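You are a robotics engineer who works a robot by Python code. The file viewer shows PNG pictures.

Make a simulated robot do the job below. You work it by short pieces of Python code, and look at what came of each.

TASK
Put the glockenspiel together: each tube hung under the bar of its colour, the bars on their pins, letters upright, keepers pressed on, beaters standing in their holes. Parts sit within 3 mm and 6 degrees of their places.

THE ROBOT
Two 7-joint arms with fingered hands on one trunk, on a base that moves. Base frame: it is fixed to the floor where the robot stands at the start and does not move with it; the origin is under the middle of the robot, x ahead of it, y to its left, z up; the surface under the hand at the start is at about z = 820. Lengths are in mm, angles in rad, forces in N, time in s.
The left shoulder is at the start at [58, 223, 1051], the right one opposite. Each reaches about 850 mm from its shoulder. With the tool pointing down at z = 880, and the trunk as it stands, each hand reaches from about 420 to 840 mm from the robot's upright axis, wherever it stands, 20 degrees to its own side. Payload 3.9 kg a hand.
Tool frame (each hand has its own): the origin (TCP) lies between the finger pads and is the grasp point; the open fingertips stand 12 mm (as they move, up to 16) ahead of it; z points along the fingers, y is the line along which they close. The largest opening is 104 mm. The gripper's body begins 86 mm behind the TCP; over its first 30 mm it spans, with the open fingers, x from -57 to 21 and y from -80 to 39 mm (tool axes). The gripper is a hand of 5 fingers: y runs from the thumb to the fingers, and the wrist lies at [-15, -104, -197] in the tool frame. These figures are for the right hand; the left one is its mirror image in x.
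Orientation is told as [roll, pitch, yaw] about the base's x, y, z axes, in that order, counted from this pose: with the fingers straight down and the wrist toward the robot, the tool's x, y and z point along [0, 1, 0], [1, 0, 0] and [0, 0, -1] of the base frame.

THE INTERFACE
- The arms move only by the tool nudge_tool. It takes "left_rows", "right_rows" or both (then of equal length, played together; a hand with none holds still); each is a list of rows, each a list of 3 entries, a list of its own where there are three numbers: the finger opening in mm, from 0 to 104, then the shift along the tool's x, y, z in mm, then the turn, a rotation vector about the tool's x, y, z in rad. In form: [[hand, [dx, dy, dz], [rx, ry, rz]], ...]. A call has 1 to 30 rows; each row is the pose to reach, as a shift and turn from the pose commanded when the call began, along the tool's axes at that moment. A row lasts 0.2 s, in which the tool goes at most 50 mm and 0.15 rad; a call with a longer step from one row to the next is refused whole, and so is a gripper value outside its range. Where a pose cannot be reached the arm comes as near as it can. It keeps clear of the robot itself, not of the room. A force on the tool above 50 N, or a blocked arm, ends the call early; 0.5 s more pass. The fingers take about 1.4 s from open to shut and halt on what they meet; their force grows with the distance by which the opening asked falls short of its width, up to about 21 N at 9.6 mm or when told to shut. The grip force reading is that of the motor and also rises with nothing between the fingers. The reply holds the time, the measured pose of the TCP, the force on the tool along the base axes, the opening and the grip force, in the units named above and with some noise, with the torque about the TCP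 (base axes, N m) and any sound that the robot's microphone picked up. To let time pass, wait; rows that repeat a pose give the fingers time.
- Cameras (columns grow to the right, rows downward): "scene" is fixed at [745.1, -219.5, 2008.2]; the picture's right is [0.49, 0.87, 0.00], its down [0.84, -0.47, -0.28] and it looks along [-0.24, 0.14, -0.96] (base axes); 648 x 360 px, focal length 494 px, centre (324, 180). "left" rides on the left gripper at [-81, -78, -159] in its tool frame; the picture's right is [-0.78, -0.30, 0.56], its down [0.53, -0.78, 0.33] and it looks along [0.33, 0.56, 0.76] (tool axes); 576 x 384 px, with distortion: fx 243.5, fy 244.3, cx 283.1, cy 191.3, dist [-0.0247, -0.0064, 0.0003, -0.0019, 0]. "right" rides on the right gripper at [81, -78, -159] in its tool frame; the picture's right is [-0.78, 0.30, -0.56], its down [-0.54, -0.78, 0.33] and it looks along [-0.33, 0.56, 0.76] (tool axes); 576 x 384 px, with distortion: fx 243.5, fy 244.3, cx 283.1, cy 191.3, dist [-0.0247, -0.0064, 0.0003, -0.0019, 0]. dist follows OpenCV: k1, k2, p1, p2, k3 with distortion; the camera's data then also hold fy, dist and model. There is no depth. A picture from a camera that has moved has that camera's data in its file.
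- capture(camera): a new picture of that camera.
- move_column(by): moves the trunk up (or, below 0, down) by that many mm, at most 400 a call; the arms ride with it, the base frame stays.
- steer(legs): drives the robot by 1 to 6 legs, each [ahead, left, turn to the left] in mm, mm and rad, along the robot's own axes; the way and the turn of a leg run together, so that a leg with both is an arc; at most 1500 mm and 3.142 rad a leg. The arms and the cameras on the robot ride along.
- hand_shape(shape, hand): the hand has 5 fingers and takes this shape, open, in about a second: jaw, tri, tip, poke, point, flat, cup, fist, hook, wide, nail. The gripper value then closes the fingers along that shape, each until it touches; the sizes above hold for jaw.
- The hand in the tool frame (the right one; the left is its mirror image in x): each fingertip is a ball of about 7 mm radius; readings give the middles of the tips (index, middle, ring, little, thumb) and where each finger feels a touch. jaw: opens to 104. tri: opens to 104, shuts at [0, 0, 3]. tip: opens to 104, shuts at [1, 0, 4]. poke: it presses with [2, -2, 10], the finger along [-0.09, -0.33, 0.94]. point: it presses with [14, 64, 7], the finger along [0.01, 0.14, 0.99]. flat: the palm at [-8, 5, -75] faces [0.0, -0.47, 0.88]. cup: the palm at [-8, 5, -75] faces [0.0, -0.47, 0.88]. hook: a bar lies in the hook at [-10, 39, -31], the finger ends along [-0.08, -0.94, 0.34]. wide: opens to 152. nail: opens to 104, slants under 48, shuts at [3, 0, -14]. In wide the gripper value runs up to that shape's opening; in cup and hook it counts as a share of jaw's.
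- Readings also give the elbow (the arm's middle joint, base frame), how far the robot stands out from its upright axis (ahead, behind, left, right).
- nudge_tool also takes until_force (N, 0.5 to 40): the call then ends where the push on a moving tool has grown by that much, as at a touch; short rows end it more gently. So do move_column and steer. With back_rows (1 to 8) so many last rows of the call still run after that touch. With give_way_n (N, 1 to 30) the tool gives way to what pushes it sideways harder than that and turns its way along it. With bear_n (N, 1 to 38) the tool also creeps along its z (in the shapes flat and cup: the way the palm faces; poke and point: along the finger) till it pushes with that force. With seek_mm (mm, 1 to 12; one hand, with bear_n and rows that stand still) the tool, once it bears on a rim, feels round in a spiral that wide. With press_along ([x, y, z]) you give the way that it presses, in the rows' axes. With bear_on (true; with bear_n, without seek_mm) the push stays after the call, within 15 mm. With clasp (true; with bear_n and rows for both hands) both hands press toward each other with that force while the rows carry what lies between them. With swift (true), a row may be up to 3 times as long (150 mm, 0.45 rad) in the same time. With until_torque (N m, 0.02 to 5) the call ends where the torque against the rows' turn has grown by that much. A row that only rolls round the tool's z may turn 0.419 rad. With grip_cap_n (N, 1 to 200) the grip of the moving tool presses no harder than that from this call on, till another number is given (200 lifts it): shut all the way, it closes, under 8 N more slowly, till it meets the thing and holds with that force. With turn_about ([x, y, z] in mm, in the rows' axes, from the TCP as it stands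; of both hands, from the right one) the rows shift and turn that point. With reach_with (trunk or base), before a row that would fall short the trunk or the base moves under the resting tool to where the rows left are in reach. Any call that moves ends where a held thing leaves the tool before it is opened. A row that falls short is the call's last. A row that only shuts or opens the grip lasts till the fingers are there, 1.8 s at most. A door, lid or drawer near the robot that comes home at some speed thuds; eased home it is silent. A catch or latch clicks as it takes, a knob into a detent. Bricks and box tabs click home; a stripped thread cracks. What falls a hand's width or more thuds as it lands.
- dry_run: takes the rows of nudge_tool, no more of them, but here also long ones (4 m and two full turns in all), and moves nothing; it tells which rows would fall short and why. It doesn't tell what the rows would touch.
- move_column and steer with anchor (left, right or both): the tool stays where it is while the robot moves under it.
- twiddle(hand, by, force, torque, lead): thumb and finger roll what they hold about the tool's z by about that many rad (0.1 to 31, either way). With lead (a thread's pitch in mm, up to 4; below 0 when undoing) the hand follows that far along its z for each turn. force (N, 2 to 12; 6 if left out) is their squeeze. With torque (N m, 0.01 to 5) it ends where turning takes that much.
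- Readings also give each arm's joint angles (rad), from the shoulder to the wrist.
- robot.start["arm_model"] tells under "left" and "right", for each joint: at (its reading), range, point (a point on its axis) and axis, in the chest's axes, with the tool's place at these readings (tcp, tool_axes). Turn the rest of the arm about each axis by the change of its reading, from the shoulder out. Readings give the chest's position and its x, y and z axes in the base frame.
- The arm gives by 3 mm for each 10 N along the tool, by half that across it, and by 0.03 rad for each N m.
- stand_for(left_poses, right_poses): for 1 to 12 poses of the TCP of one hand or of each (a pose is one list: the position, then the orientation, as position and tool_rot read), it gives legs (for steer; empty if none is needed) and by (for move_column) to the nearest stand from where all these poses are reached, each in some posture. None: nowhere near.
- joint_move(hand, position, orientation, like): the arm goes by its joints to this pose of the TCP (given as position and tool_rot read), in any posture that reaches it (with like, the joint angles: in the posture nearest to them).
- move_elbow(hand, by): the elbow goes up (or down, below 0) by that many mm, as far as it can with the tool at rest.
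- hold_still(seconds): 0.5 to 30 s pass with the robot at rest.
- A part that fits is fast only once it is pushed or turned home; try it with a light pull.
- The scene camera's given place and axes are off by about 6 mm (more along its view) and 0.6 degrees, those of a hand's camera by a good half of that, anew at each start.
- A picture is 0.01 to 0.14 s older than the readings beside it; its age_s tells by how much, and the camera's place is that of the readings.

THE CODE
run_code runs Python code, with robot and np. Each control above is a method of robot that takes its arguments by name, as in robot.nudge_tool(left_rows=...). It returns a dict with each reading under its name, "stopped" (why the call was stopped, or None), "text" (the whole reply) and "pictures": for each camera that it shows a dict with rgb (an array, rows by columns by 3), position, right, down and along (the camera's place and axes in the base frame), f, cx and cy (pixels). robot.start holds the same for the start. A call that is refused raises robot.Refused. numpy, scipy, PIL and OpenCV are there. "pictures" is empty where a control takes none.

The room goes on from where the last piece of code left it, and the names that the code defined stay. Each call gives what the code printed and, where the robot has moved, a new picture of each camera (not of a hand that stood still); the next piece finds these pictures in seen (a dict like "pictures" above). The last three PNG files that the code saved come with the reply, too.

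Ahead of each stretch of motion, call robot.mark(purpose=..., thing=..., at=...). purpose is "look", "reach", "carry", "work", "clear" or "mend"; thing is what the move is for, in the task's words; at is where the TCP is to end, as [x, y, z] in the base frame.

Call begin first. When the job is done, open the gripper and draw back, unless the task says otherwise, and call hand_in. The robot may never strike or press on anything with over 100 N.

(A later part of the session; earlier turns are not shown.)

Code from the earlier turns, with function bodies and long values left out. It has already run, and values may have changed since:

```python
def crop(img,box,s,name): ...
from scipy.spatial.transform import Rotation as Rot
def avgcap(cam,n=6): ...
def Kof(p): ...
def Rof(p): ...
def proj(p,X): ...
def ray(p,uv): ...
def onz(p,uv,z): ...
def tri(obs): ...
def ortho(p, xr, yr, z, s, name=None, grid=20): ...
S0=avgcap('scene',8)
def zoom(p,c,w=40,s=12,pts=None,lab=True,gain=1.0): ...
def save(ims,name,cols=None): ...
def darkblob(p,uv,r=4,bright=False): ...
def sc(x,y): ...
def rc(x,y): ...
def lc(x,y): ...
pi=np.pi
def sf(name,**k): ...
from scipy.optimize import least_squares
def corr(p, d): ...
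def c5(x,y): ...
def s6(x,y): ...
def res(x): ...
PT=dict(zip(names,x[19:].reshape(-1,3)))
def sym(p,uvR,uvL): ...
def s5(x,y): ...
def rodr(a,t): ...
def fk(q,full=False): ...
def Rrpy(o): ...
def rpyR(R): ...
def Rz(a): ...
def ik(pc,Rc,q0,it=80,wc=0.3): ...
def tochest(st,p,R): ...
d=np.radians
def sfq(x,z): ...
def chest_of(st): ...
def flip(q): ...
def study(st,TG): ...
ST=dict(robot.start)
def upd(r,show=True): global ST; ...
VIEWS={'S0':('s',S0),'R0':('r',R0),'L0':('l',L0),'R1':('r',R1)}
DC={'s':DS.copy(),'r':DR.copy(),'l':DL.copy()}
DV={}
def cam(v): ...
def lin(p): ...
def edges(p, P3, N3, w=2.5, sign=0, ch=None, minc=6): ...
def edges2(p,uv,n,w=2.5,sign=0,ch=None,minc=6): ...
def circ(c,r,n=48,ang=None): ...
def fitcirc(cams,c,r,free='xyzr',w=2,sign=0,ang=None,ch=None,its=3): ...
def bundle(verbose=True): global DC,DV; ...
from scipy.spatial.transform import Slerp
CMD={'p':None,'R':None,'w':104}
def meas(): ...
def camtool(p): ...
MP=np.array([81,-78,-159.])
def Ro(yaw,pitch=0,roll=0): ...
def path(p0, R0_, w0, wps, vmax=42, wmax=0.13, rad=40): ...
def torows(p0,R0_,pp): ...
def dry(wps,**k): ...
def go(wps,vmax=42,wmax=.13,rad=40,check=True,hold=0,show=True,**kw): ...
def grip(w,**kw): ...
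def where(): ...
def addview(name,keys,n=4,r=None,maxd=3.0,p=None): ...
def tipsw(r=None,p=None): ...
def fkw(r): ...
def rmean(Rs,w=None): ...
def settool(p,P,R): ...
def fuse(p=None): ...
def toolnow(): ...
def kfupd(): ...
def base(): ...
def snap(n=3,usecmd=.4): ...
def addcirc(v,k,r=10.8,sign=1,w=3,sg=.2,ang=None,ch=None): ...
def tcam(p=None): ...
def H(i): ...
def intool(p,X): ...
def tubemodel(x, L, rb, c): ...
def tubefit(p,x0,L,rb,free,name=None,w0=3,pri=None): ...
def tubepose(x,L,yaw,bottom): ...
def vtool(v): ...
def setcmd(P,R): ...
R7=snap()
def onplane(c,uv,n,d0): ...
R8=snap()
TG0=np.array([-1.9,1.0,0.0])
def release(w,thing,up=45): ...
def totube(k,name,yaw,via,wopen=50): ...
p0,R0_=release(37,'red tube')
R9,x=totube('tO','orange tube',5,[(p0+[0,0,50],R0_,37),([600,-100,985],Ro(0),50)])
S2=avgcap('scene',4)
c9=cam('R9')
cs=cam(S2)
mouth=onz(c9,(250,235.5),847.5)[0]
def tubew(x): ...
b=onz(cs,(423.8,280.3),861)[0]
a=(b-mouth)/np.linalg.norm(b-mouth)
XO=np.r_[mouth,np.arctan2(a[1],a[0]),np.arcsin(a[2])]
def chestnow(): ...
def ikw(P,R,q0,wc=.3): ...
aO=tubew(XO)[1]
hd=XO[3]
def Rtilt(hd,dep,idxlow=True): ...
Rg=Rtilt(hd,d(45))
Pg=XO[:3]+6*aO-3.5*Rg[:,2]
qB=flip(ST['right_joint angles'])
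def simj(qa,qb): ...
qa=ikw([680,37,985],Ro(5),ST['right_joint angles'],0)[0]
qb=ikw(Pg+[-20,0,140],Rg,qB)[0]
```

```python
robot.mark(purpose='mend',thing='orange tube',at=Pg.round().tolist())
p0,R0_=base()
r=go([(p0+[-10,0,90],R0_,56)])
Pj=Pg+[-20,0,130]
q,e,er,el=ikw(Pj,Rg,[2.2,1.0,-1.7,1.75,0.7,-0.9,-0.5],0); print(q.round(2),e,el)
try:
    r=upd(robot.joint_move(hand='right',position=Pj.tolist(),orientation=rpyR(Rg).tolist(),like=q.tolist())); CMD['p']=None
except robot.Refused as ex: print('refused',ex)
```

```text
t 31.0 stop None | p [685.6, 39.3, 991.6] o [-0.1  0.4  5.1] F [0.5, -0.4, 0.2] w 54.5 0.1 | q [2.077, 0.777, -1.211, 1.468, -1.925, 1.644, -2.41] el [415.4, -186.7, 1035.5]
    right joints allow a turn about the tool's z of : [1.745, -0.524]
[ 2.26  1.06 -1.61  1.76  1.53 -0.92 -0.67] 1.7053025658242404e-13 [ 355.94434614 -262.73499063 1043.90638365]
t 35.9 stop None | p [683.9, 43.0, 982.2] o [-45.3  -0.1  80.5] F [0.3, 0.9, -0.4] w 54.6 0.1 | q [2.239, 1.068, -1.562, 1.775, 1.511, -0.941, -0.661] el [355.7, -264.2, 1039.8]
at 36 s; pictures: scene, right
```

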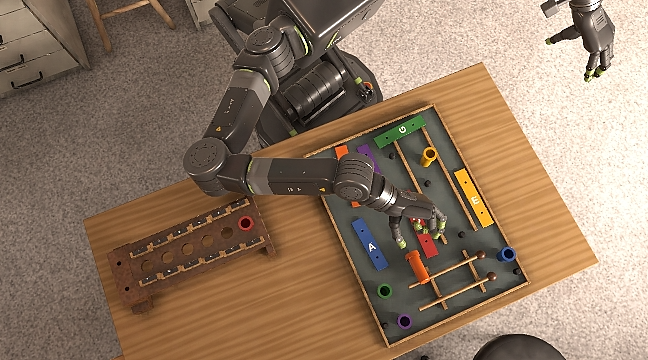

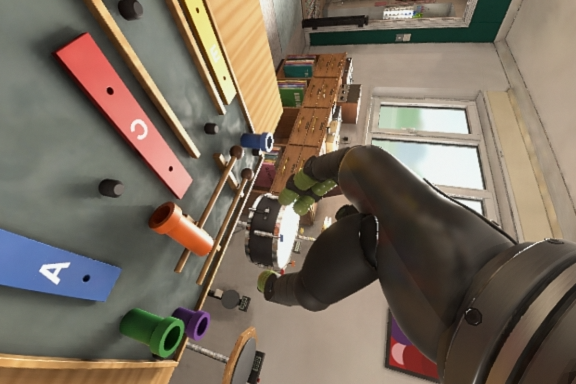

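```python
R10=addview('R10',['Cf','Cn','Af','An'],p=snap(),maxd=6)
addcirc('R10','tG',w=4); addcirc('R10','tP',w=4)
bundle()
def tubefitw(cams,x,L,its=3):
    def model(x,c):
        top=x[:3]; ax=np.array([np.cos(x[3])*np.cos(x[4]),np.sin(x[3])*np.cos(x[4]),np.sin(x[4])])
        v=c['position']-top; vp=v-ax*(v@ax); dd=np.linalg.norm(vp); vp/=dd; wv=np.cross(ax,vp); P=[];T=[]
        for rr,s in ((12.8,np.linspace(25,L-4,10)),(16.75,np.linspace(2,8,4))):
            al=np.arccos(rr/dd)
            for sgn in (1,-1):
                n=np.cos(al)*vp+sgn*np.sin(al)*wv; P.append(top+np.outer(s,ax)+rr*n); T.append(np.tile(ax,(len(s),1)))
        if v@ax<0:
            a=np.linspace(0,2*pi,24,endpoint=False); N=np.outer(np.cos(a),vp)+np.outer(np.sin(a),wv); m=np.cos(a)<.2
            P.append((top+16.75*N)[m]); T.append(np.cross(N,ax)[m])
        return np.concatenate(P),np.concatenate(T)
    x=np.array(x,float)
    for it in range(its):
        E=[]
        for c in cams:
            P,Tn=model(x,c); uv=proj(c,P); t=proj(c,P+.1*Tn)-uv; t/=np.linalg.norm(t,axis=1,keepdims=True); E.append(edges2(c,uv,np.c_[t[:,1],-t[:,0]],2.5 if it==0 else 1.2))
        s=least_squares(lambda y:np.concatenate([((proj(c,model(y,c)[0])-e)*n).sum(1)[ok] for c,(e,n,ok) in zip(cams,E)]),x,loss='soft_l1',f_scale=.15); x=s.x
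    return x,np.median(abs(s.fun))
S3=avgcap('scene',4)
XO,e=tubefitw([cam('R9'),cam('R10'),cam(S3)],XO,71); print(XO[:3],np.degrees(XO[3:]),e)
save([zoom(R10,(180,230),40,10,pts=proj(cam('R10'),tubew(XO)[0])),zoom(S3,(417,268),20,20,pts=proj(cam(S3),tubew(XO)[0]))],'a.png')
r=upd(robot.hand_shape(shape='tip',hand='right')); print(r['right_fingertips']); CMD['w']=r['right_grip_width']
aO=tubew(XO)[1]; Rg=Rtilt(XO[3],d(45)); Pg=XO[:3]+5*aO-Rg@[0.5,0,3.5]
r=go([(Pg+[0,0,45],Rg,52)],vmax=30,hold=1); print(r['right_fingertips']); where()
```

```text
[('Cf', [1.9, 0.3]), ('Cn', [2.7, 0.8]), ('Af', [2.6, 0.4])]
R10 tG [ 3.5 -0.3  0. ] r 10.98 0.11 48
R10 tP [ 3.7 -0.1  0. ] r 10.84 0.1 48
cost 27.1 n 378 186
s [-2.32 -4.86 -1.74] [ 3.9  3.2 -8. ] sd [2.9 3.2 1.8] [2.6 2.3 1.6]
r [-1.39  0.91 -2.42] [1.1 3.1 9.5] sd [1.3 0.7 1.6] [1.5 1.4 1.3]
l [ 0.61 -1.53 -1.28] [-1.3 -3.6 -1.9] sd [1.  1.1 2. ] [2.  2.2 2. ]
R5 [-0.23  0.02 -0.12] [-0.2 -0.2  0.4]
R6 [-0.17 -0.02 -0.24] [ 0.6 -0.6 -0. ]
R8 [ 0. -0.  0.] [-0.  0.  0.]
R7 [ 0.  0. -0.] [0. 0. 0.]
R9 [-0.69 -0.09 -0.15] [-0.  -1.1 -0.2]
R10 [-0.31 -0.13  0.29] [ 0.2 -0.2 -0.1]
Traceback (most recent call last):
  File "code34", line 25, in <module>
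    XO,e=tubefitw([cam('R9'),cam('R10'),cam(S3)],XO,71); print(XO[:3],np.degrees(XO[3:]),e)
         ~~~~~~~~^^^^^^^^^^^^^^^^^^^^^^^^^^^^^^^^^^^^^^
  File "code34", line 22, in tubefitw
    s=least_squares(lambda y:np.concatenate([((proj(c,model(y,c)[0])-e)*n).sum(1)[ok] for c,(e,n,ok) in zip(cams,E)]),x,loss='soft_l1',f_scale=.15); x=s.x
  File "code34", line 22, in <lambda>
    s=least_squares(lambda y:np.concatenate([((proj(c,model(y,c)[0])-e)*n).sum(1)[ok] for c,(e,n,ok) in zip(cams,E)]),x,loss='soft_l1',f_scale=.15); x=s.x
                                               ~~~~~~~~~~~~~~~~~~~~~^~
ValueError: operands could not be broadcast together with shapes (28,2) (41,2)
at 36 s; pictures: none, as the robot has not moved
```

```python
def tubefitw(cams,x,L,its=3):
    def model(x,c):
        top=x[:3]; ax=np.array([np.cos(x[3])*np.cos(x[4]),np.sin(x[3])*np.cos(x[4]),np.sin(x[4])])
        v=c['position']-top; vp=v-ax*(v@ax); dd=np.linalg.norm(vp); vp/=dd; wv=np.cross(ax,vp); P=[];T=[]
        for rr,s in ((12.8,np.linspace(25,L-4,10)),(16.75,np.linspace(2,8,4))):
            al=np.arccos(rr/dd)
            for sgn in (1,-1):
                n=np.cos(al)*vp+sgn*np.sin(al)*wv; P.append(top+np.outer(s,ax)+rr*n); T.append(np.tile(ax,(len(s),1)))
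        if c['f']<400:
            a=np.linspace(0,2*pi,24,endpoint=False); N=np.outer(np.cos(a),vp)+np.outer(np.sin(a),wv); m=np.cos(a)<.2
            P.append((top+16.75*N)[m]); T.append(np.cross(N,ax)[m])
        return np.concatenate(P),np.concatenate(T)
    x=np.array(x,float)
    for it in range(its):
        E=[]
        for c in cams:
            P,Tn=model(x,c); uv=proj(c,P); t=proj(c,P+.1*Tn)-uv; t/=np.linalg.norm(t,axis=1,keepdims=True); E.append(edges2(c,uv,np.c_[t[:,1],-t[:,0]],2.5 if it==0 else 1.2))
        s=least_squares(lambda y:np.concatenate([((proj(c,model(y,c)[0])-e)*n).sum(1)[ok] for c,(e,n,ok) in zip(cams,E)]),x,loss='soft_l1',f_scale=.15); x=s.x
    return x,np.median(abs(s.fun))
print({k:PT[k].round(1).tolist() for k in PT if k[0] in 'htb' or k in('Cf','Ef')})
XO,e=tubefitw([cam('R9'),cam('R10'),cam(S3)],XO,71); print(XO[:3],np.degrees(XO[3:]),e)
save([zoom(R10,(180,230),40,10,pts=proj(cam('R10'),tubew(XO)[0])),zoom(S3,(417,268),20,20,pts=proj(cam(S3),tubew(XO)[0]))],'a.png')
assert np.linalg.norm(XO[:3]-mouth)<6
r=upd(robot.hand_shape(shape='tip',hand='right')); print(r['right_fingertips']); CMD['w']=r['right_grip_width']
aO=tubew(XO)[1]; Rg=Rtilt(XO[3],d(45)); Pg=XO[:3]+5*aO-Rg@[0.5,0,3.5]
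r=go([(Pg+[0,0,45],Rg,52)],vmax=30,hold=1); print(r['right_fingertips']); where()
```

```text
{'Cf': [692.4, 93.2, 837.0], 'Ef': [699.2, 249.0, 836.9], 'tO': [693.8, 34.8, 904.0], 'tG': [743.7, -60.4, 885.7], 'tP': [821.9, -53.7, 872.0], 'tR': [632.8, 181.6, 913.4], 'tY': [521.6, 199.0, 896.6], 'tB': [810.7, 231.3, 879.8], 'b1': [782.1, 184.7, 848.4], 'b2': [835.8, 178.6, 849.2], 'h2': [458.9, -307.9, 906.1], 'h4': [450.2, -401.4, 906.1], 'h5': [445.8, -448.2, 906.1], 'h6': [441.3, -495.1, 906.1], 'bf': [466.0, -552.9, 906.1], 'h1': [463.4, -261.5, 906.1], 'h3': [455.3, -353.7, 904.9]}
[701.55264763  43.72962153 846.31325924] [-8.26226957 14.64766046] 0.15298465297698727
t 36.8 stop None | p [684.2, 43.2, 982.3] o [-45.   -0.1  80.5] F [-0.4, -0.1, -0.8] w 92.0 0.1 | q [2.243, 1.065, -1.559, 1.77, 1.517, -0.948, -0.663] el [358.0, -262.7, 1038.6]
[[0.1, 57.8, 2.0], [-8.4, -3.2, -44.9], [-25.2, -7.5, -55.3], [-36.5, -9.7, -61.7], [0.6, -59.3, 2.2]]
t 38.8 stop None | p [705.0, 43.9, 895.7] o [-44.9  -0.1  81.8] F [0.7, -0.4, -1.0] w 50.5 0.0 | q [2.065, 1.086, -1.616, 1.773, 1.414, -0.752, -0.686] el [361.5, -266.2, 1008.3]
    right joints allow a turn about the tool's z of : [2.269, -2.967]
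[[-0.4, 30.6, 3.8], [-8.3, -3.6, -46.9], [-25.2, -7.5, -55.3], [-36.0, -7.9, -62.0], [0.3, -32.4, 2.3]]
tool [704.8  43.4 895.7] [-44.92  -0.09  81.76] | cmd (array([704.2,  43.3, 895.4]), array([-45.  ,   0.  ,  81.74]))
at 39 s; pictures: scene, right, a.png
```

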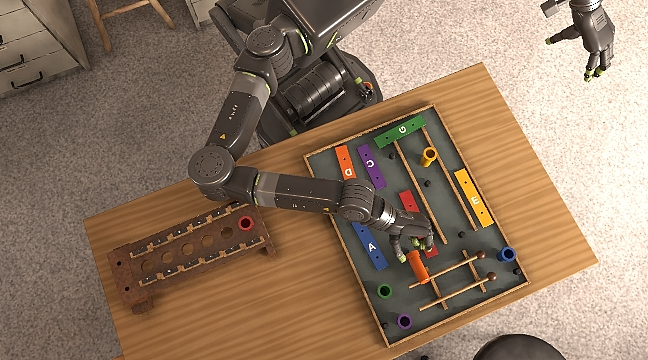

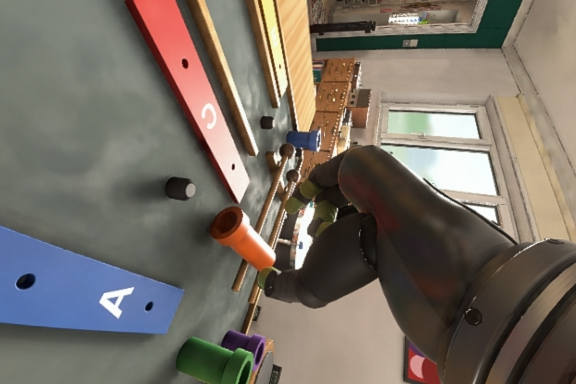

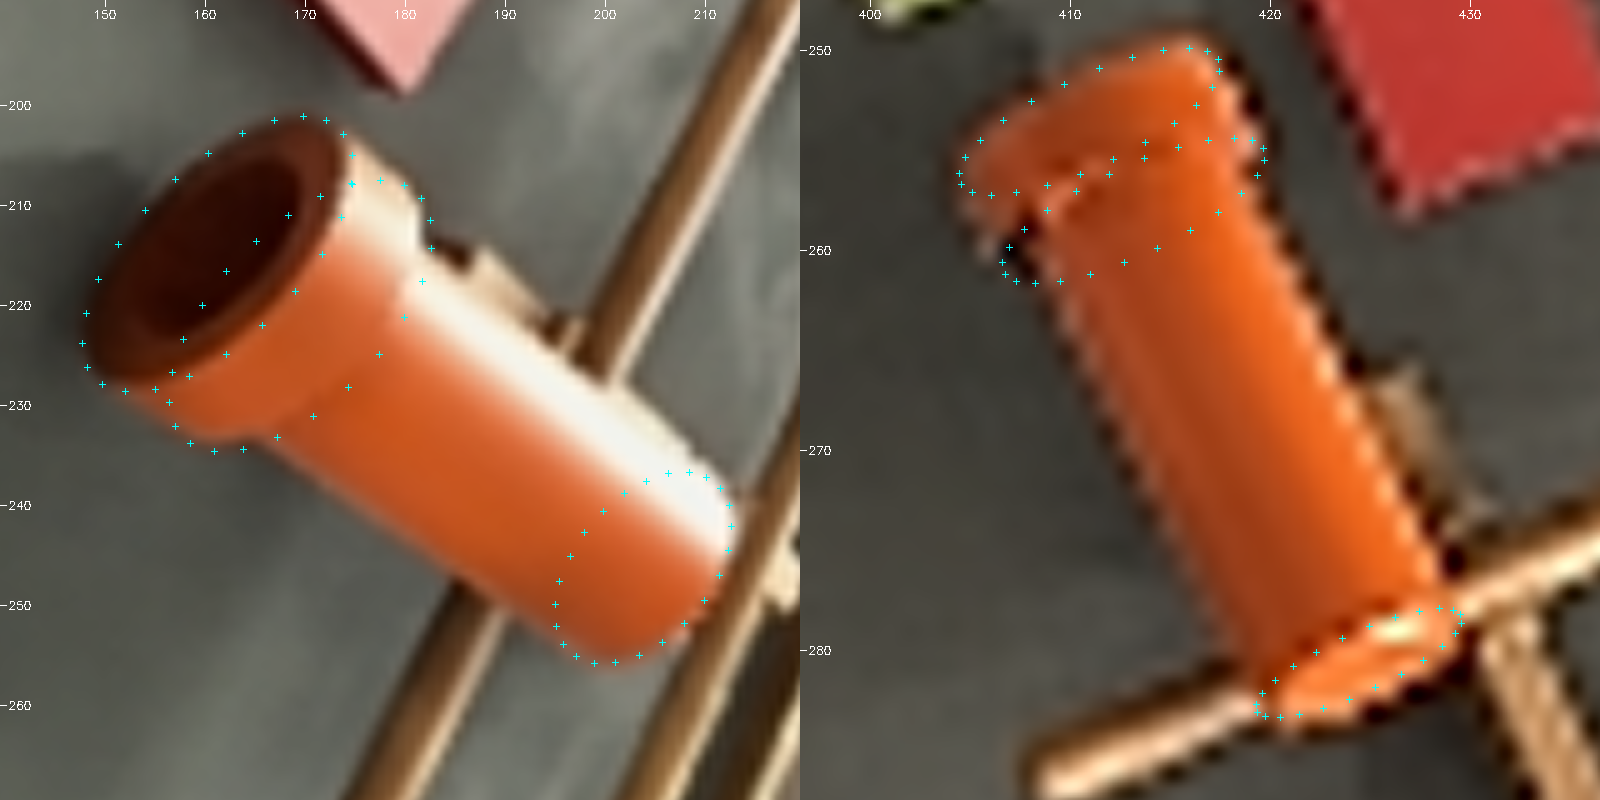

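```python
R11=addview('R11',['Cf','Cn','Af','An'],p=snap(),maxd=6)
addcirc('R11','tG',w=3)
bundle(False); print(DC['r'],DV['R11'])
XO,e=tubefitw([cam('R9'),cam('R10'),cam('R11'),cam(S3)],XO,71); print(XO[:3],np.degrees(XO[3:]),e)
Pt,Rt=vtool('R11'); print(Pt,CMD['p'])
aO=tubew(XO)[1]; Rg=Rtilt(XO[3],d(45)); Pg=XO[:3]+5*aO-Rg@[0,-.5,3.]; print(Pg)
r=go([(Pg,Rg,46)],vmax=12,hold=1,until_force=4); print(r['right_fingertips']); where()
R12=snap()
save([zoom(R12,(280,245),55,9,gain=1.3,pts=proj(tcam(),np.array(ST['right_fingertips'])[[0,4]]))],'a.png')
x,e=tubefitw([cam(R12)],XO,71); print(intool(R12,x[:3]+5*tubew(x)[1]),intool(R12,XO[:3]+5*aO),e)
```

```text
[('Cf', [0.1, -1.2]), ('Cn', [-0.2, -1.7]), ('Af', [-0.5, -1.0]), ('An', [-1.2, -1.3])]
R11 tG [-0.3  0.6  0. ] r 10.8 0.12 29
[-1.44910760e+00  1.07521308e+00 -2.41942182e+00  7.12427098e-04
  2.62949860e-03  9.42894059e-03] [-5.30101019e-02  2.48153086e-01  2.64726302e-01 -8.62679292e-04
 -1.29720310e-04  7.06013122e-06]
[701.11556587  43.709241   846.30727689] [-8.20982969 14.84579784] 0.15590759780697314
[705.05463391  43.13885452 895.50088085] [704.43805734  43.3734583  895.49045415]
[703.87094843  43.81687895 849.70968964]
t 41.1 stop None | p [704.2, 43.8, 848.2] o [-44.9  -0.1  81.8] F [0.1, -0.1, 0.4] w 45.6 0.2 | q [1.97, 1.1, -1.637, 1.803, 1.307, -0.665, -0.632] el [359.5, -269.5, 990.1]
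    right joints allow a turn about the tool's z of : [2.443, -3.142]
[[-0.4, 30.6, 3.0], [-8.3, -3.6, -46.9], [-25.2, -7.5, -55.3], [-36.0, -7.9, -62.0], [0.3, -31.3, 3.1]]
tool [703.9  43.  848.5] [-4.487e+01 -4.000e-02  8.181e+01] | cmd (array([703.9,  43.8, 849.7]), array([-45.  ,   0.  ,  81.79]))
[-2.02653059  1.55445706  5.87981857] [-0.5388119   0.07865935  2.3553606 ] 0.2158456819718258
at 41 s; pictures: scene, right, a.png
```

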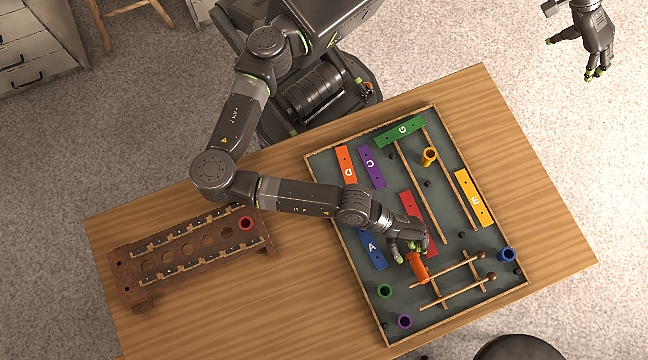

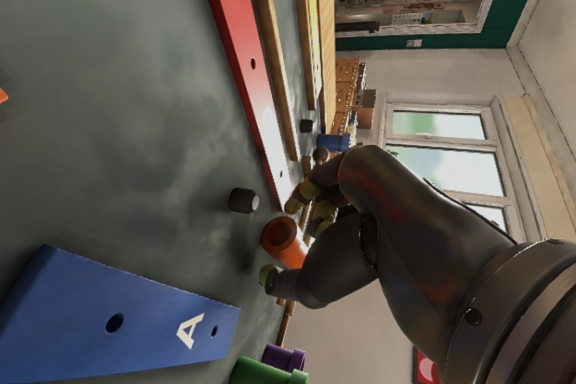

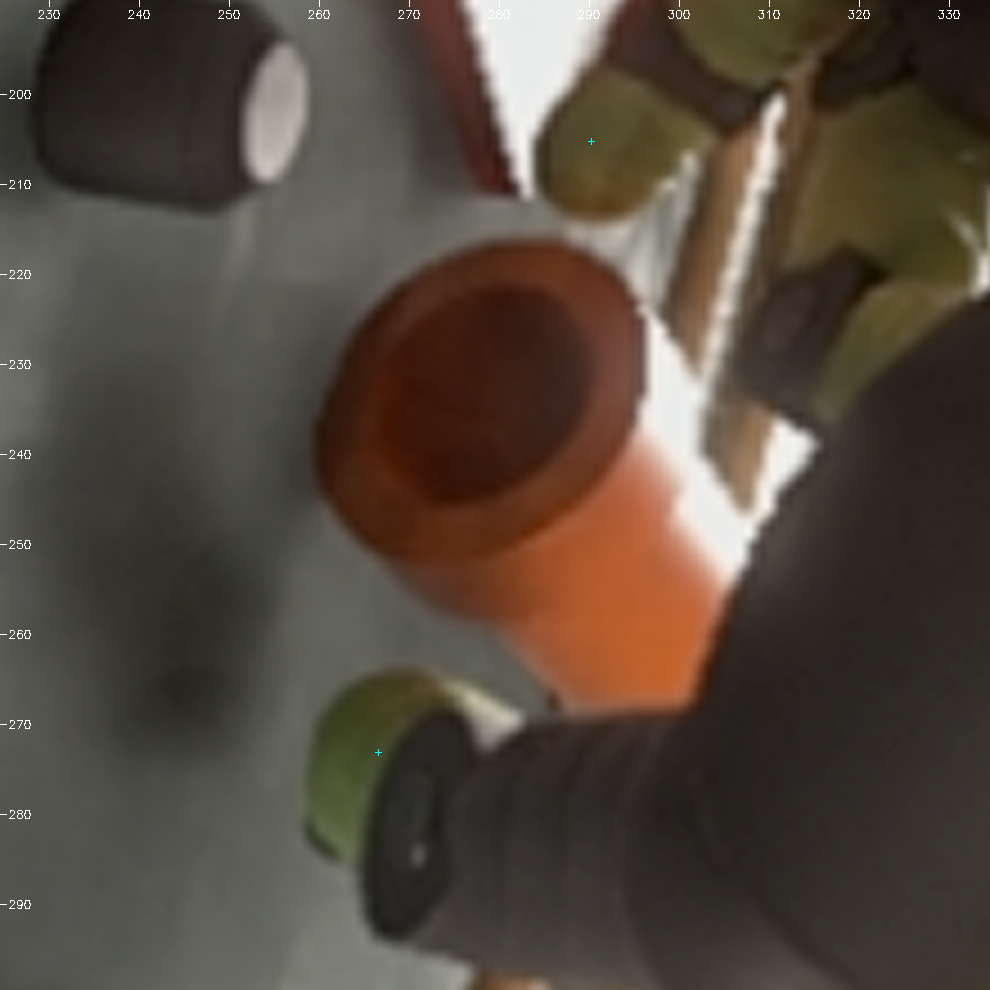

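```python
r=grip(20,grip_cap_n=10); print(r['right_touch'])
p0,R0_=base()
r=go([(p0+[-10,0,70],R0_,20)],vmax=25,hold=1); print(r['right_touch'],r['right_fingertips'])
R13=snap(); S4=avgcap('scene',4)
save([zoom(R13,(285,250),50,9,gain=1.3),zoom(S4,(415,262),28,16)],'a.png')
```

```text
t 42.2 stop None | p [704.4, 43.6, 848.6] o [-44.9  -0.1  81.8] F [-0.8, 0.3, 1.0] w 28.1 10.3 | q [1.97, 1.1, -1.637, 1.801, 1.309, -0.665, -0.632] el [359.5, -269.5, 990.1]
    right joints allow a turn about the tool's z of : [2.443, -3.142]
   tips [[-0.1, 21.6, 3.7], [-8.9, -4.1, -51.6], [-25.8, -6.3, -59.9], [-36.3, -7.5, -65.4], [-0.3, -21.6, 2.5]]
[[-0.1, 17.1, 4.6], None, None, None, [0.1, -16.0, 3.4]]
t 43.7 stop None | p [693.4, 43.9, 918.0] o [-44.7  -0.1  81.8] F [0.8, 0.0, -0.3] w 27.8 9.6 | q [2.122, 1.093, -1.602, 1.803, 1.44, -0.81, -0.667] el [357.2, -267.8, 1019.4]
    right joints allow a turn about the tool's z of : [2.269, -2.967]
[[0.3, 15.7, 4.3], None, None, None, [0.7, -15.5, 4.3]] [[-0.1, 21.6, 3.7], [-9.6, -2.9, -58.6], [-25.2, -4.2, -65.6], [-36.7, -4.5, -70.9], [0.4, -21.0, 3.2]]
at 44 s; pictures: scene, right, a.png
```

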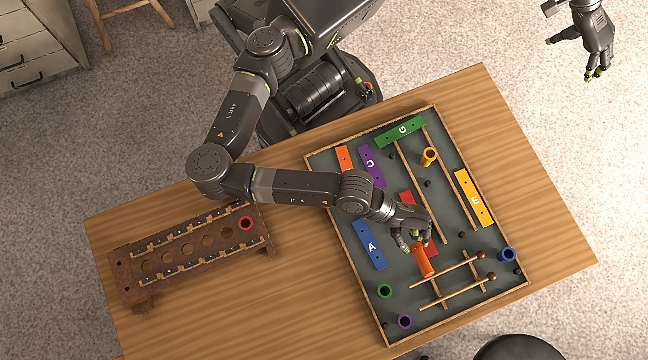

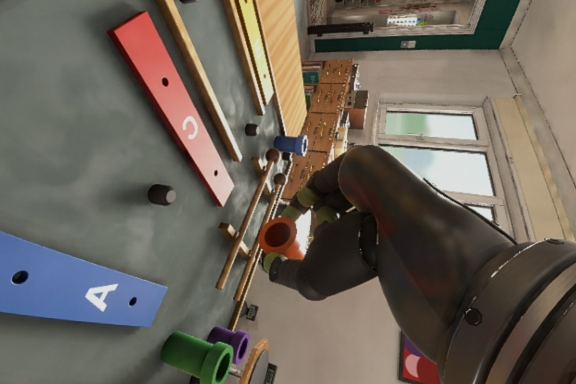

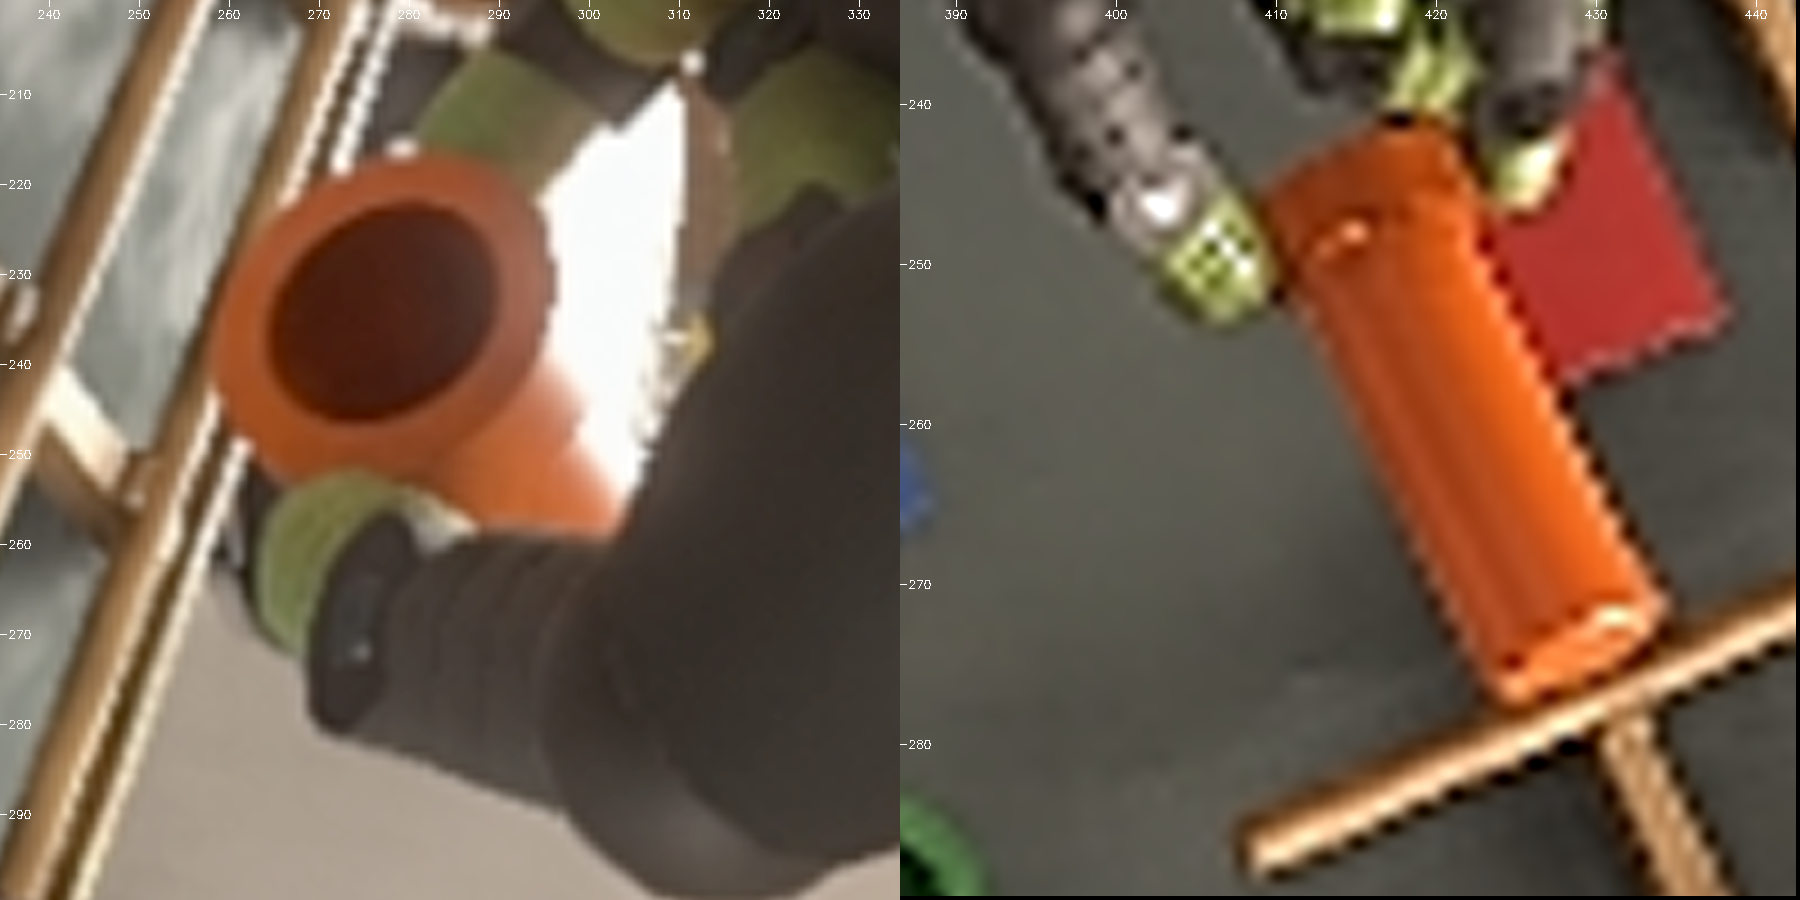

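```python
def axof(x): return np.array([np.sin(x[3])*np.cos(x[4]),np.sin(x[4]),np.cos(x[3])*np.cos(x[4])])
def relcam(c,P,R):
    q=dict(c); q['position']=R.T@(c['position']-P); M=Rof(c)@R; q['right'],q['down'],q['along']=M; return q
def tubefit2(cams,x,L,its=4,w0=2.5,smin=22):
    def model(x,c):
        top=x[:3]; ax=axof(x)
        v=c['position']-top; vp=v-ax*(v@ax); dd=np.linalg.norm(vp); vp/=dd; wv=np.cross(ax,vp); P=[];T=[]
        a=np.linspace(0,2*pi,32,endpoint=False); N=np.outer(np.cos(a),vp)+np.outer(np.sin(a),wv)
        if c['f']<400:
            P+=[top+10.95*N,top+16.75*N]; T+=[np.cross(N,ax)]*2
        else:
            s=np.linspace(smin,L-4,14); al=np.arccos(12.8/dd)
            for sgn in (1,-1):
                n=np.cos(al)*vp+sgn*np.sin(al)*wv; P.append(top+np.outer(s,ax)+12.8*n); T.append(np.tile(ax,(len(s),1)))
            m=np.cos(a)*c['sg']>.3; P.append((top+L*ax+12.4*N)[m]); T.append(np.cross(N,ax)[m])
        return np.concatenate(P),np.concatenate(T)
    x=np.array(x,float)
    for c in cams: c['sg']=1 if (c['position']-x[:3]-L*axof(x))@axof(x)<0 else -1
    for it in range(its):
        E=[]
        for c in cams:
            P,Tn=model(x,c); uv=proj(c,P); t=proj(c,P+.1*Tn)-uv; t/=np.linalg.norm(t,axis=1,keepdims=True); E.append(edges2(c,uv,np.c_[t[:,1],-t[:,0]],w0 if it==0 else 1.2))
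        s=least_squares(lambda y:np.concatenate([((proj(c,model(y,c)[0])-e)*n).sum(1)[ok] for c,(e,n,ok) in zip(cams,E)]),x,loss='cauchy',f_scale=.2); x=s.x
    ims=[zoom(c,proj(c,x[:3]+(15 if c['f']<400 else L/2)*axof(x))[0],40 if c['f']<400 else 20,10 if c['f']<400 else 20,pts=proj(c,model(x,c)[0]),gain=1.2) for c in cams]
    return x,np.median(abs(s.fun)),ims
R13=addview('R13',['Cf','Cn','Af','An'],p=R13,maxd=6); addcirc('R13','tG',w=3); bundle(False)
Pt,Rt=vtool('R13'); a0=Rg.T@aO; x0=np.r_[np.array([0,.3,4])-5*a0,np.arctan2(a0[0],a0[2]),0]
xo,e,ims=tubefit2([tcam(R13),relcam(cam(S4),Pt,Rt)],x0,71.3); print(x0.round(2),xo.round(3),np.degrees(xo[3:]),e)
print(tubefit2([tcam(R13)],xo,71.3)[0].round(3))
save(ims,'a.png')
def hangpose(x,L,yaw,bottom):
    a=axof(x); y=np.array([0,1.,0]); y=y-a*(a@y); y/=np.linalg.norm(y); A=np.array([a,y,np.cross(a,y)]).T
    aw=np.array([0,0,-1.]); yw=np.array([np.cos(d(yaw)),np.sin(d(yaw)),0]); R=np.array([aw,yw,np.cross(aw,yw)]).T@A.T
    return np.array(bottom)-R@(x[:3]+L*a),R
P,R=hangpose(xo,71.3,-5,PT['h2']+[0,0,45]); print(P,np.degrees(rpyR(R)))
p0,R0_=base()
Rm=Slerp([0,1],Rot.from_matrix([R0_,R]))(.55).as_matrix()
WP=[(p0+[-30,-20,60],Slerp([0,1],Rot.from_matrix([R0_,R]))(.12).as_matrix(),20),([590,-190,1030],Rm,20),(P,R,20)]
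print(dry(WP+[(P-[0,0,80],R,20)]))
```

```text
[('Cf', [-0.5, 0.7]), ('Cn', [-0.7, 0.8]), ('Af', [-0.9, 1.5]), ('An', [-1.0, 2.1])]
R13 tG [-0.1 -1.1  0. ] r 10.93 0.11 44
[ 4.32  0.3   1.49 -1.04  0.  ] [ 3.457e+00 -5.880e-01  1.369e+00 -9.860e-01  1.000e-03] [-56.47906012   0.0597116 ] 0.13416614265699767
[ 4.19  -1.326 -0.273 -0.986 -0.011]
[ 458.94810241 -311.01836033 1020.45940098] [56.47906012  0.0597116  -5.        ]
every row is in reach
at 44 s; pictures: scene, a.png
```

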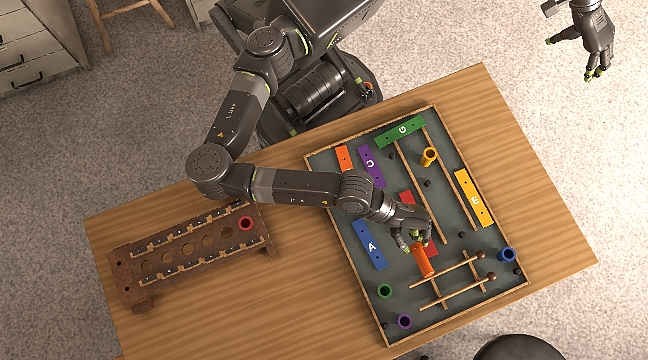

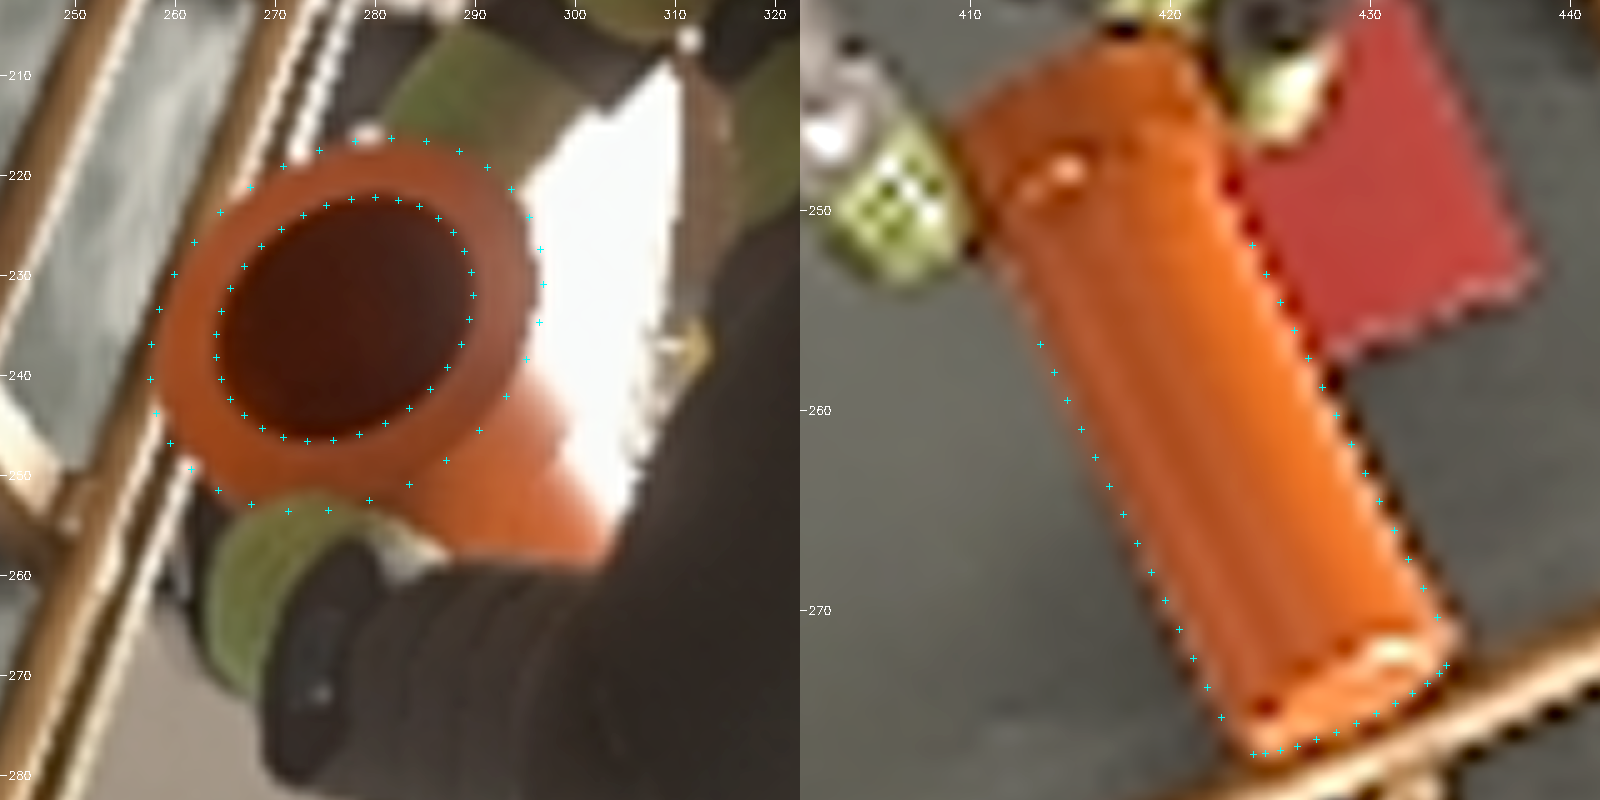

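```python
robot.mark(purpose='carry',thing='orange tube',at=(P-[0,0,70]).round().tolist())
r=go(WP,hold=1)
r=go([(P-[0,0,37],R,20)],vmax=15,hold=1,until_force=3); where(); print(r['right_touch'])
R14=snap(); S5=avgcap('scene',6); VIEWS['R14']=('r',R14)
Pt,Rt=R14['tool']
xo2,e,ims=tubefit2([tcam(R14),relcam(cam(S5),Pt,Rt)],xo,71.3); print(xo2.round(3),np.degrees(xo2[3:]),e)
print(tubefit2([tcam(R14)],xo,71.3)[0].round(3))
print('top',Pt+Rt@xo2[:3],'bottom',Pt+Rt@(xo2[:3]+71.3*axof(xo2)),PT['h2'])
save(ims,'a.png')
```

```text
t 48.9 stop None | p [458.4, -310.1, 1022.3] o [56.1  0.2 -4.9] F [0.0, 0.7, -1.0] w 29.6 10.3 | q [2.295, 1.89, -1.246, 1.382, 2.215, -1.593, 0.386] el [130.4, -352.0, 936.5]
    right joints allow a turn about the tool's z of : [0.873, -1.222]
t 50.8 stop None | p [460.7, -310.3, 984.3] o [56.1  0.2 -4.8] F [-0.2, 1.2, -0.4] w 28.8 10.0 | q [2.286, 1.957, -1.363, 1.429, 2.257, -1.51, 0.298] el [109.2, -350.4, 928.8]
    right joints allow a turn about the tool's z of : [1.222, -1.222]
tool [ 460.  -310.9  984.3] [56.09  0.26 -4.83] | cmd (array([ 458.9, -311. ,  983.5]), array([56.48,  0.06, -5.  ]))
[[1.6, 16.8, 4.9], None, None, None, [0.3, -15.4, 4.3]]
[ 3.765 -0.343  1.508 -1.014 -0.   ] [-5.80853264e+01 -9.83379735e-03] 0.17710358392747755
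[ 4.096 -0.728  0.931 -1.038  0.017]
top [ 459.62437254 -307.58975915  986.29038236] bottom [ 459.17650924 -309.88364901  915.0286992 ] [ 458.63038549 -307.92817724  906.28571775]
at 51 s; pictures: scene, right, a.png
```

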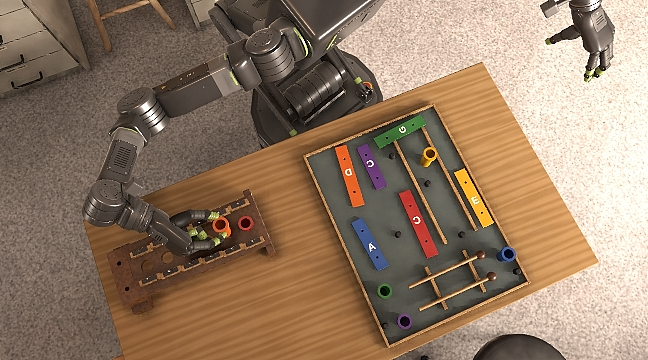

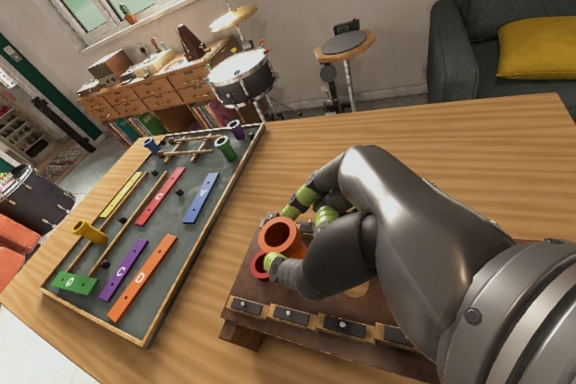

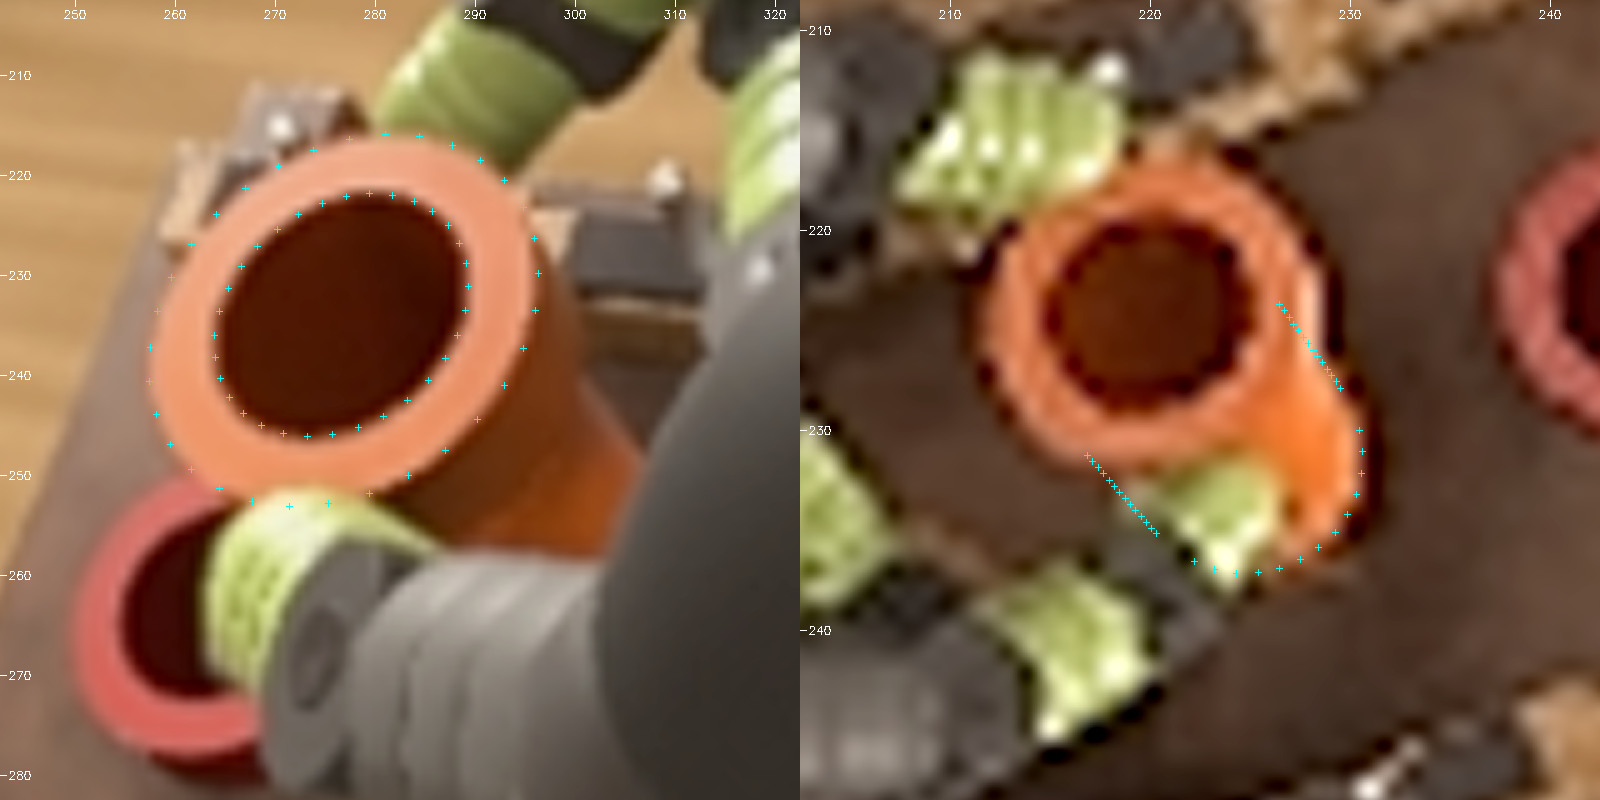

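```python
addview('R14',['Cf','Cn','Af','An','Df','Dn','cf','cn','Gr'],p=R14,r=3)
addcirc('R14','tY',w=2); addcirc('R14','tG',w=2)
bundle()
Pt,Rt=vtool('R14')
xo2,e,ims=tubefit2([tcam(R14),relcam(cam(S5),Pt,Rt)],xo2,71.3,smin=45); print(xo2.round(3),np.degrees(xo2[3:]),e)
top=Pt+Rt@xo2[:3]; bot=Pt+Rt@(xo2[:3]+71.3*axof(xo2)); print('top',top,'bottom',bot,PT['h2'])
print('scene top',fitcirc([cam(S5)],top,10.95,free='xy',sign=1)[0])
print('scene bottom',fitcirc([cam(S5)],bot,12.6,free='xy',w=1.5,ang=np.radians(np.linspace(15,110,16))))
print('scene red',fitcirc([cam(S5)],PT['h1']+[0,0,10],10.95,free='xy',sign=1)[0],PT['h1'])
```

```text
[('Cf', [0.6, 0.0]), ('Cn', [0.6, 0.2]), ('Af', [0.8, 0.4]), ('An', [0.9, 0.4]), ('Df', [1.1, 0.3]), ('Dn', [1.2, 0.5]), ('cf', [1.0, 0.3]), ('cn', [1.0, 0.5]), ('Gr', [1.1, 0.5])]
R14 tY [-1.  -4.4  0. ] r 10.4 0.11 48
R14 tG [-1.7 -2.9  0. ] r 9.89 0.09 48
cost 34.4 n 438 204
s [-2.   -4.02 -0.59] [ 4.1  3.3 -8.2] sd [2.8 2.9 1.5] [2.4 2.3 1.3]
r [-2.42  0.64 -1.06] [0.7 2.9 9.3] sd [0.6 0.4 0.8] [1.1 1.1 1.1]
l [ 0.8  -1.23  0.25] [-1.5 -3.3 -1.9] sd [0.9 0.9 1.1] [1.8 2.1 1.9]
R7 [ 0. -0.  0.] [0. 0. 0.]
R9 [-0.67 -0.06 -0.15] [-0.  -1.1 -0.3]
R10 [-0.44 -0.3  -0.  ] [ 0.4 -0.4  0.1]
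R11 [-0.19  0.49  0.24] [-0.9 -0.6 -0. ]
R13 [-0.   -0.48  0.23] [0.5 0.5 0.1]
R14 [-0.2  -0.02  0.03] [-0.5 -0.   0.3]
[ 4.676  0.091  2.566 -1.032  0.013] [-59.1136721    0.74713996] 0.13971657352082745
top [ 460.06705831 -306.04204943  986.47032099] bottom [ 460.40571403 -309.68373895  915.26418776] [ 459.40689367 -307.55488709  904.56178014]
scene top [ 459.05663713 -305.89606914  986.47032099   10.95      ]
scene bottom (array([ 460.09136043, -309.46827034,  915.26418776,   12.6       ]), np.float64(0.1100989065183824), 16)
scene red [ 463.75667773 -261.20155786  914.56956084   10.95      ] [ 463.95970998 -261.12340673  904.56956084]
at 51 s; pictures: none, as the robot has not moved
```

```python
setcmd(Pt,Rt)
P,R=hangpose(xo2,71.3,-5,PT['h2']+[0.15,0,5]); print(P,np.degrees(rpyR(R)))
r=go([(P,R,20)],vmax=5,hold=1)
r=go([(P-[0,0,22],R,20)],vmax=3,until_force=2.0); where(); print(r['right_touch'])
R15=snap(); S6=avgcap('scene',4); Pt,Rt=R15['tool']
xo3,e,ims=tubefit2([tcam(R15),relcam(cam(S6),Pt,Rt)],xo2,71.3,smin=45); print(xo3.round(3),np.degrees(xo3[3:]),e)
print('top',Pt+Rt@xo3[:3],'bottom',Pt+Rt@(xo3[:3]+71.3*axof(xo3)),PT['h2'])
save(ims,'a.png')
```

```text
[ 459.0299295  -312.12915742  978.1674713 ] [59.1136721   0.74713996 -5.        ]
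t 51.7 stop None | p [458.5, -313.0, 979.0] o [59.6  0.6 -5.2] F [-0.1, 0.0, 0.5] w 28.8 10.7 | q [2.295, 1.979, -1.405, 1.424, 2.304, -1.485, 0.295] el [108.3, -349.5, 920.8]
    right joints allow a turn about the tool's z of : [1.222, -1.222]
t 53.3 stop stopped in row 5 (right hand): the force on the tool changed by as much as was asked; the commanded pose now lies on the row's line, as far along as the tool got | p [459.9, -311.6, 971.2] o [59.3  0.6 -5.3] F [0.1, -0.1, -0.6] w 28.8 9.8 | q [2.293, 1.99, -1.424, 1.438, 2.309, -1.47, 0.281] el [98.7, -349.5, 919.3]
    right joints allow a turn about the tool's z of : [1.222, -1.222]
tool [ 459.2 -311.6  971.7] [59.33  0.64 -5.29] | cmd None
[[1.2, 17.0, 4.5], None, None, None, [2.2, -16.7, 4.3]]
[ 5.064  0.379  3.112 -1.04   0.01 ] [-59.59681313   0.56817736] 0.1273208222578398
top [ 460.09075006 -306.35967134  974.4891838 ] bottom [ 459.97090168 -306.68725771  903.19003708] [ 459.40689367 -307.55488709  904.56178014]
at 53 s; pictures: scene, right, a.png
```

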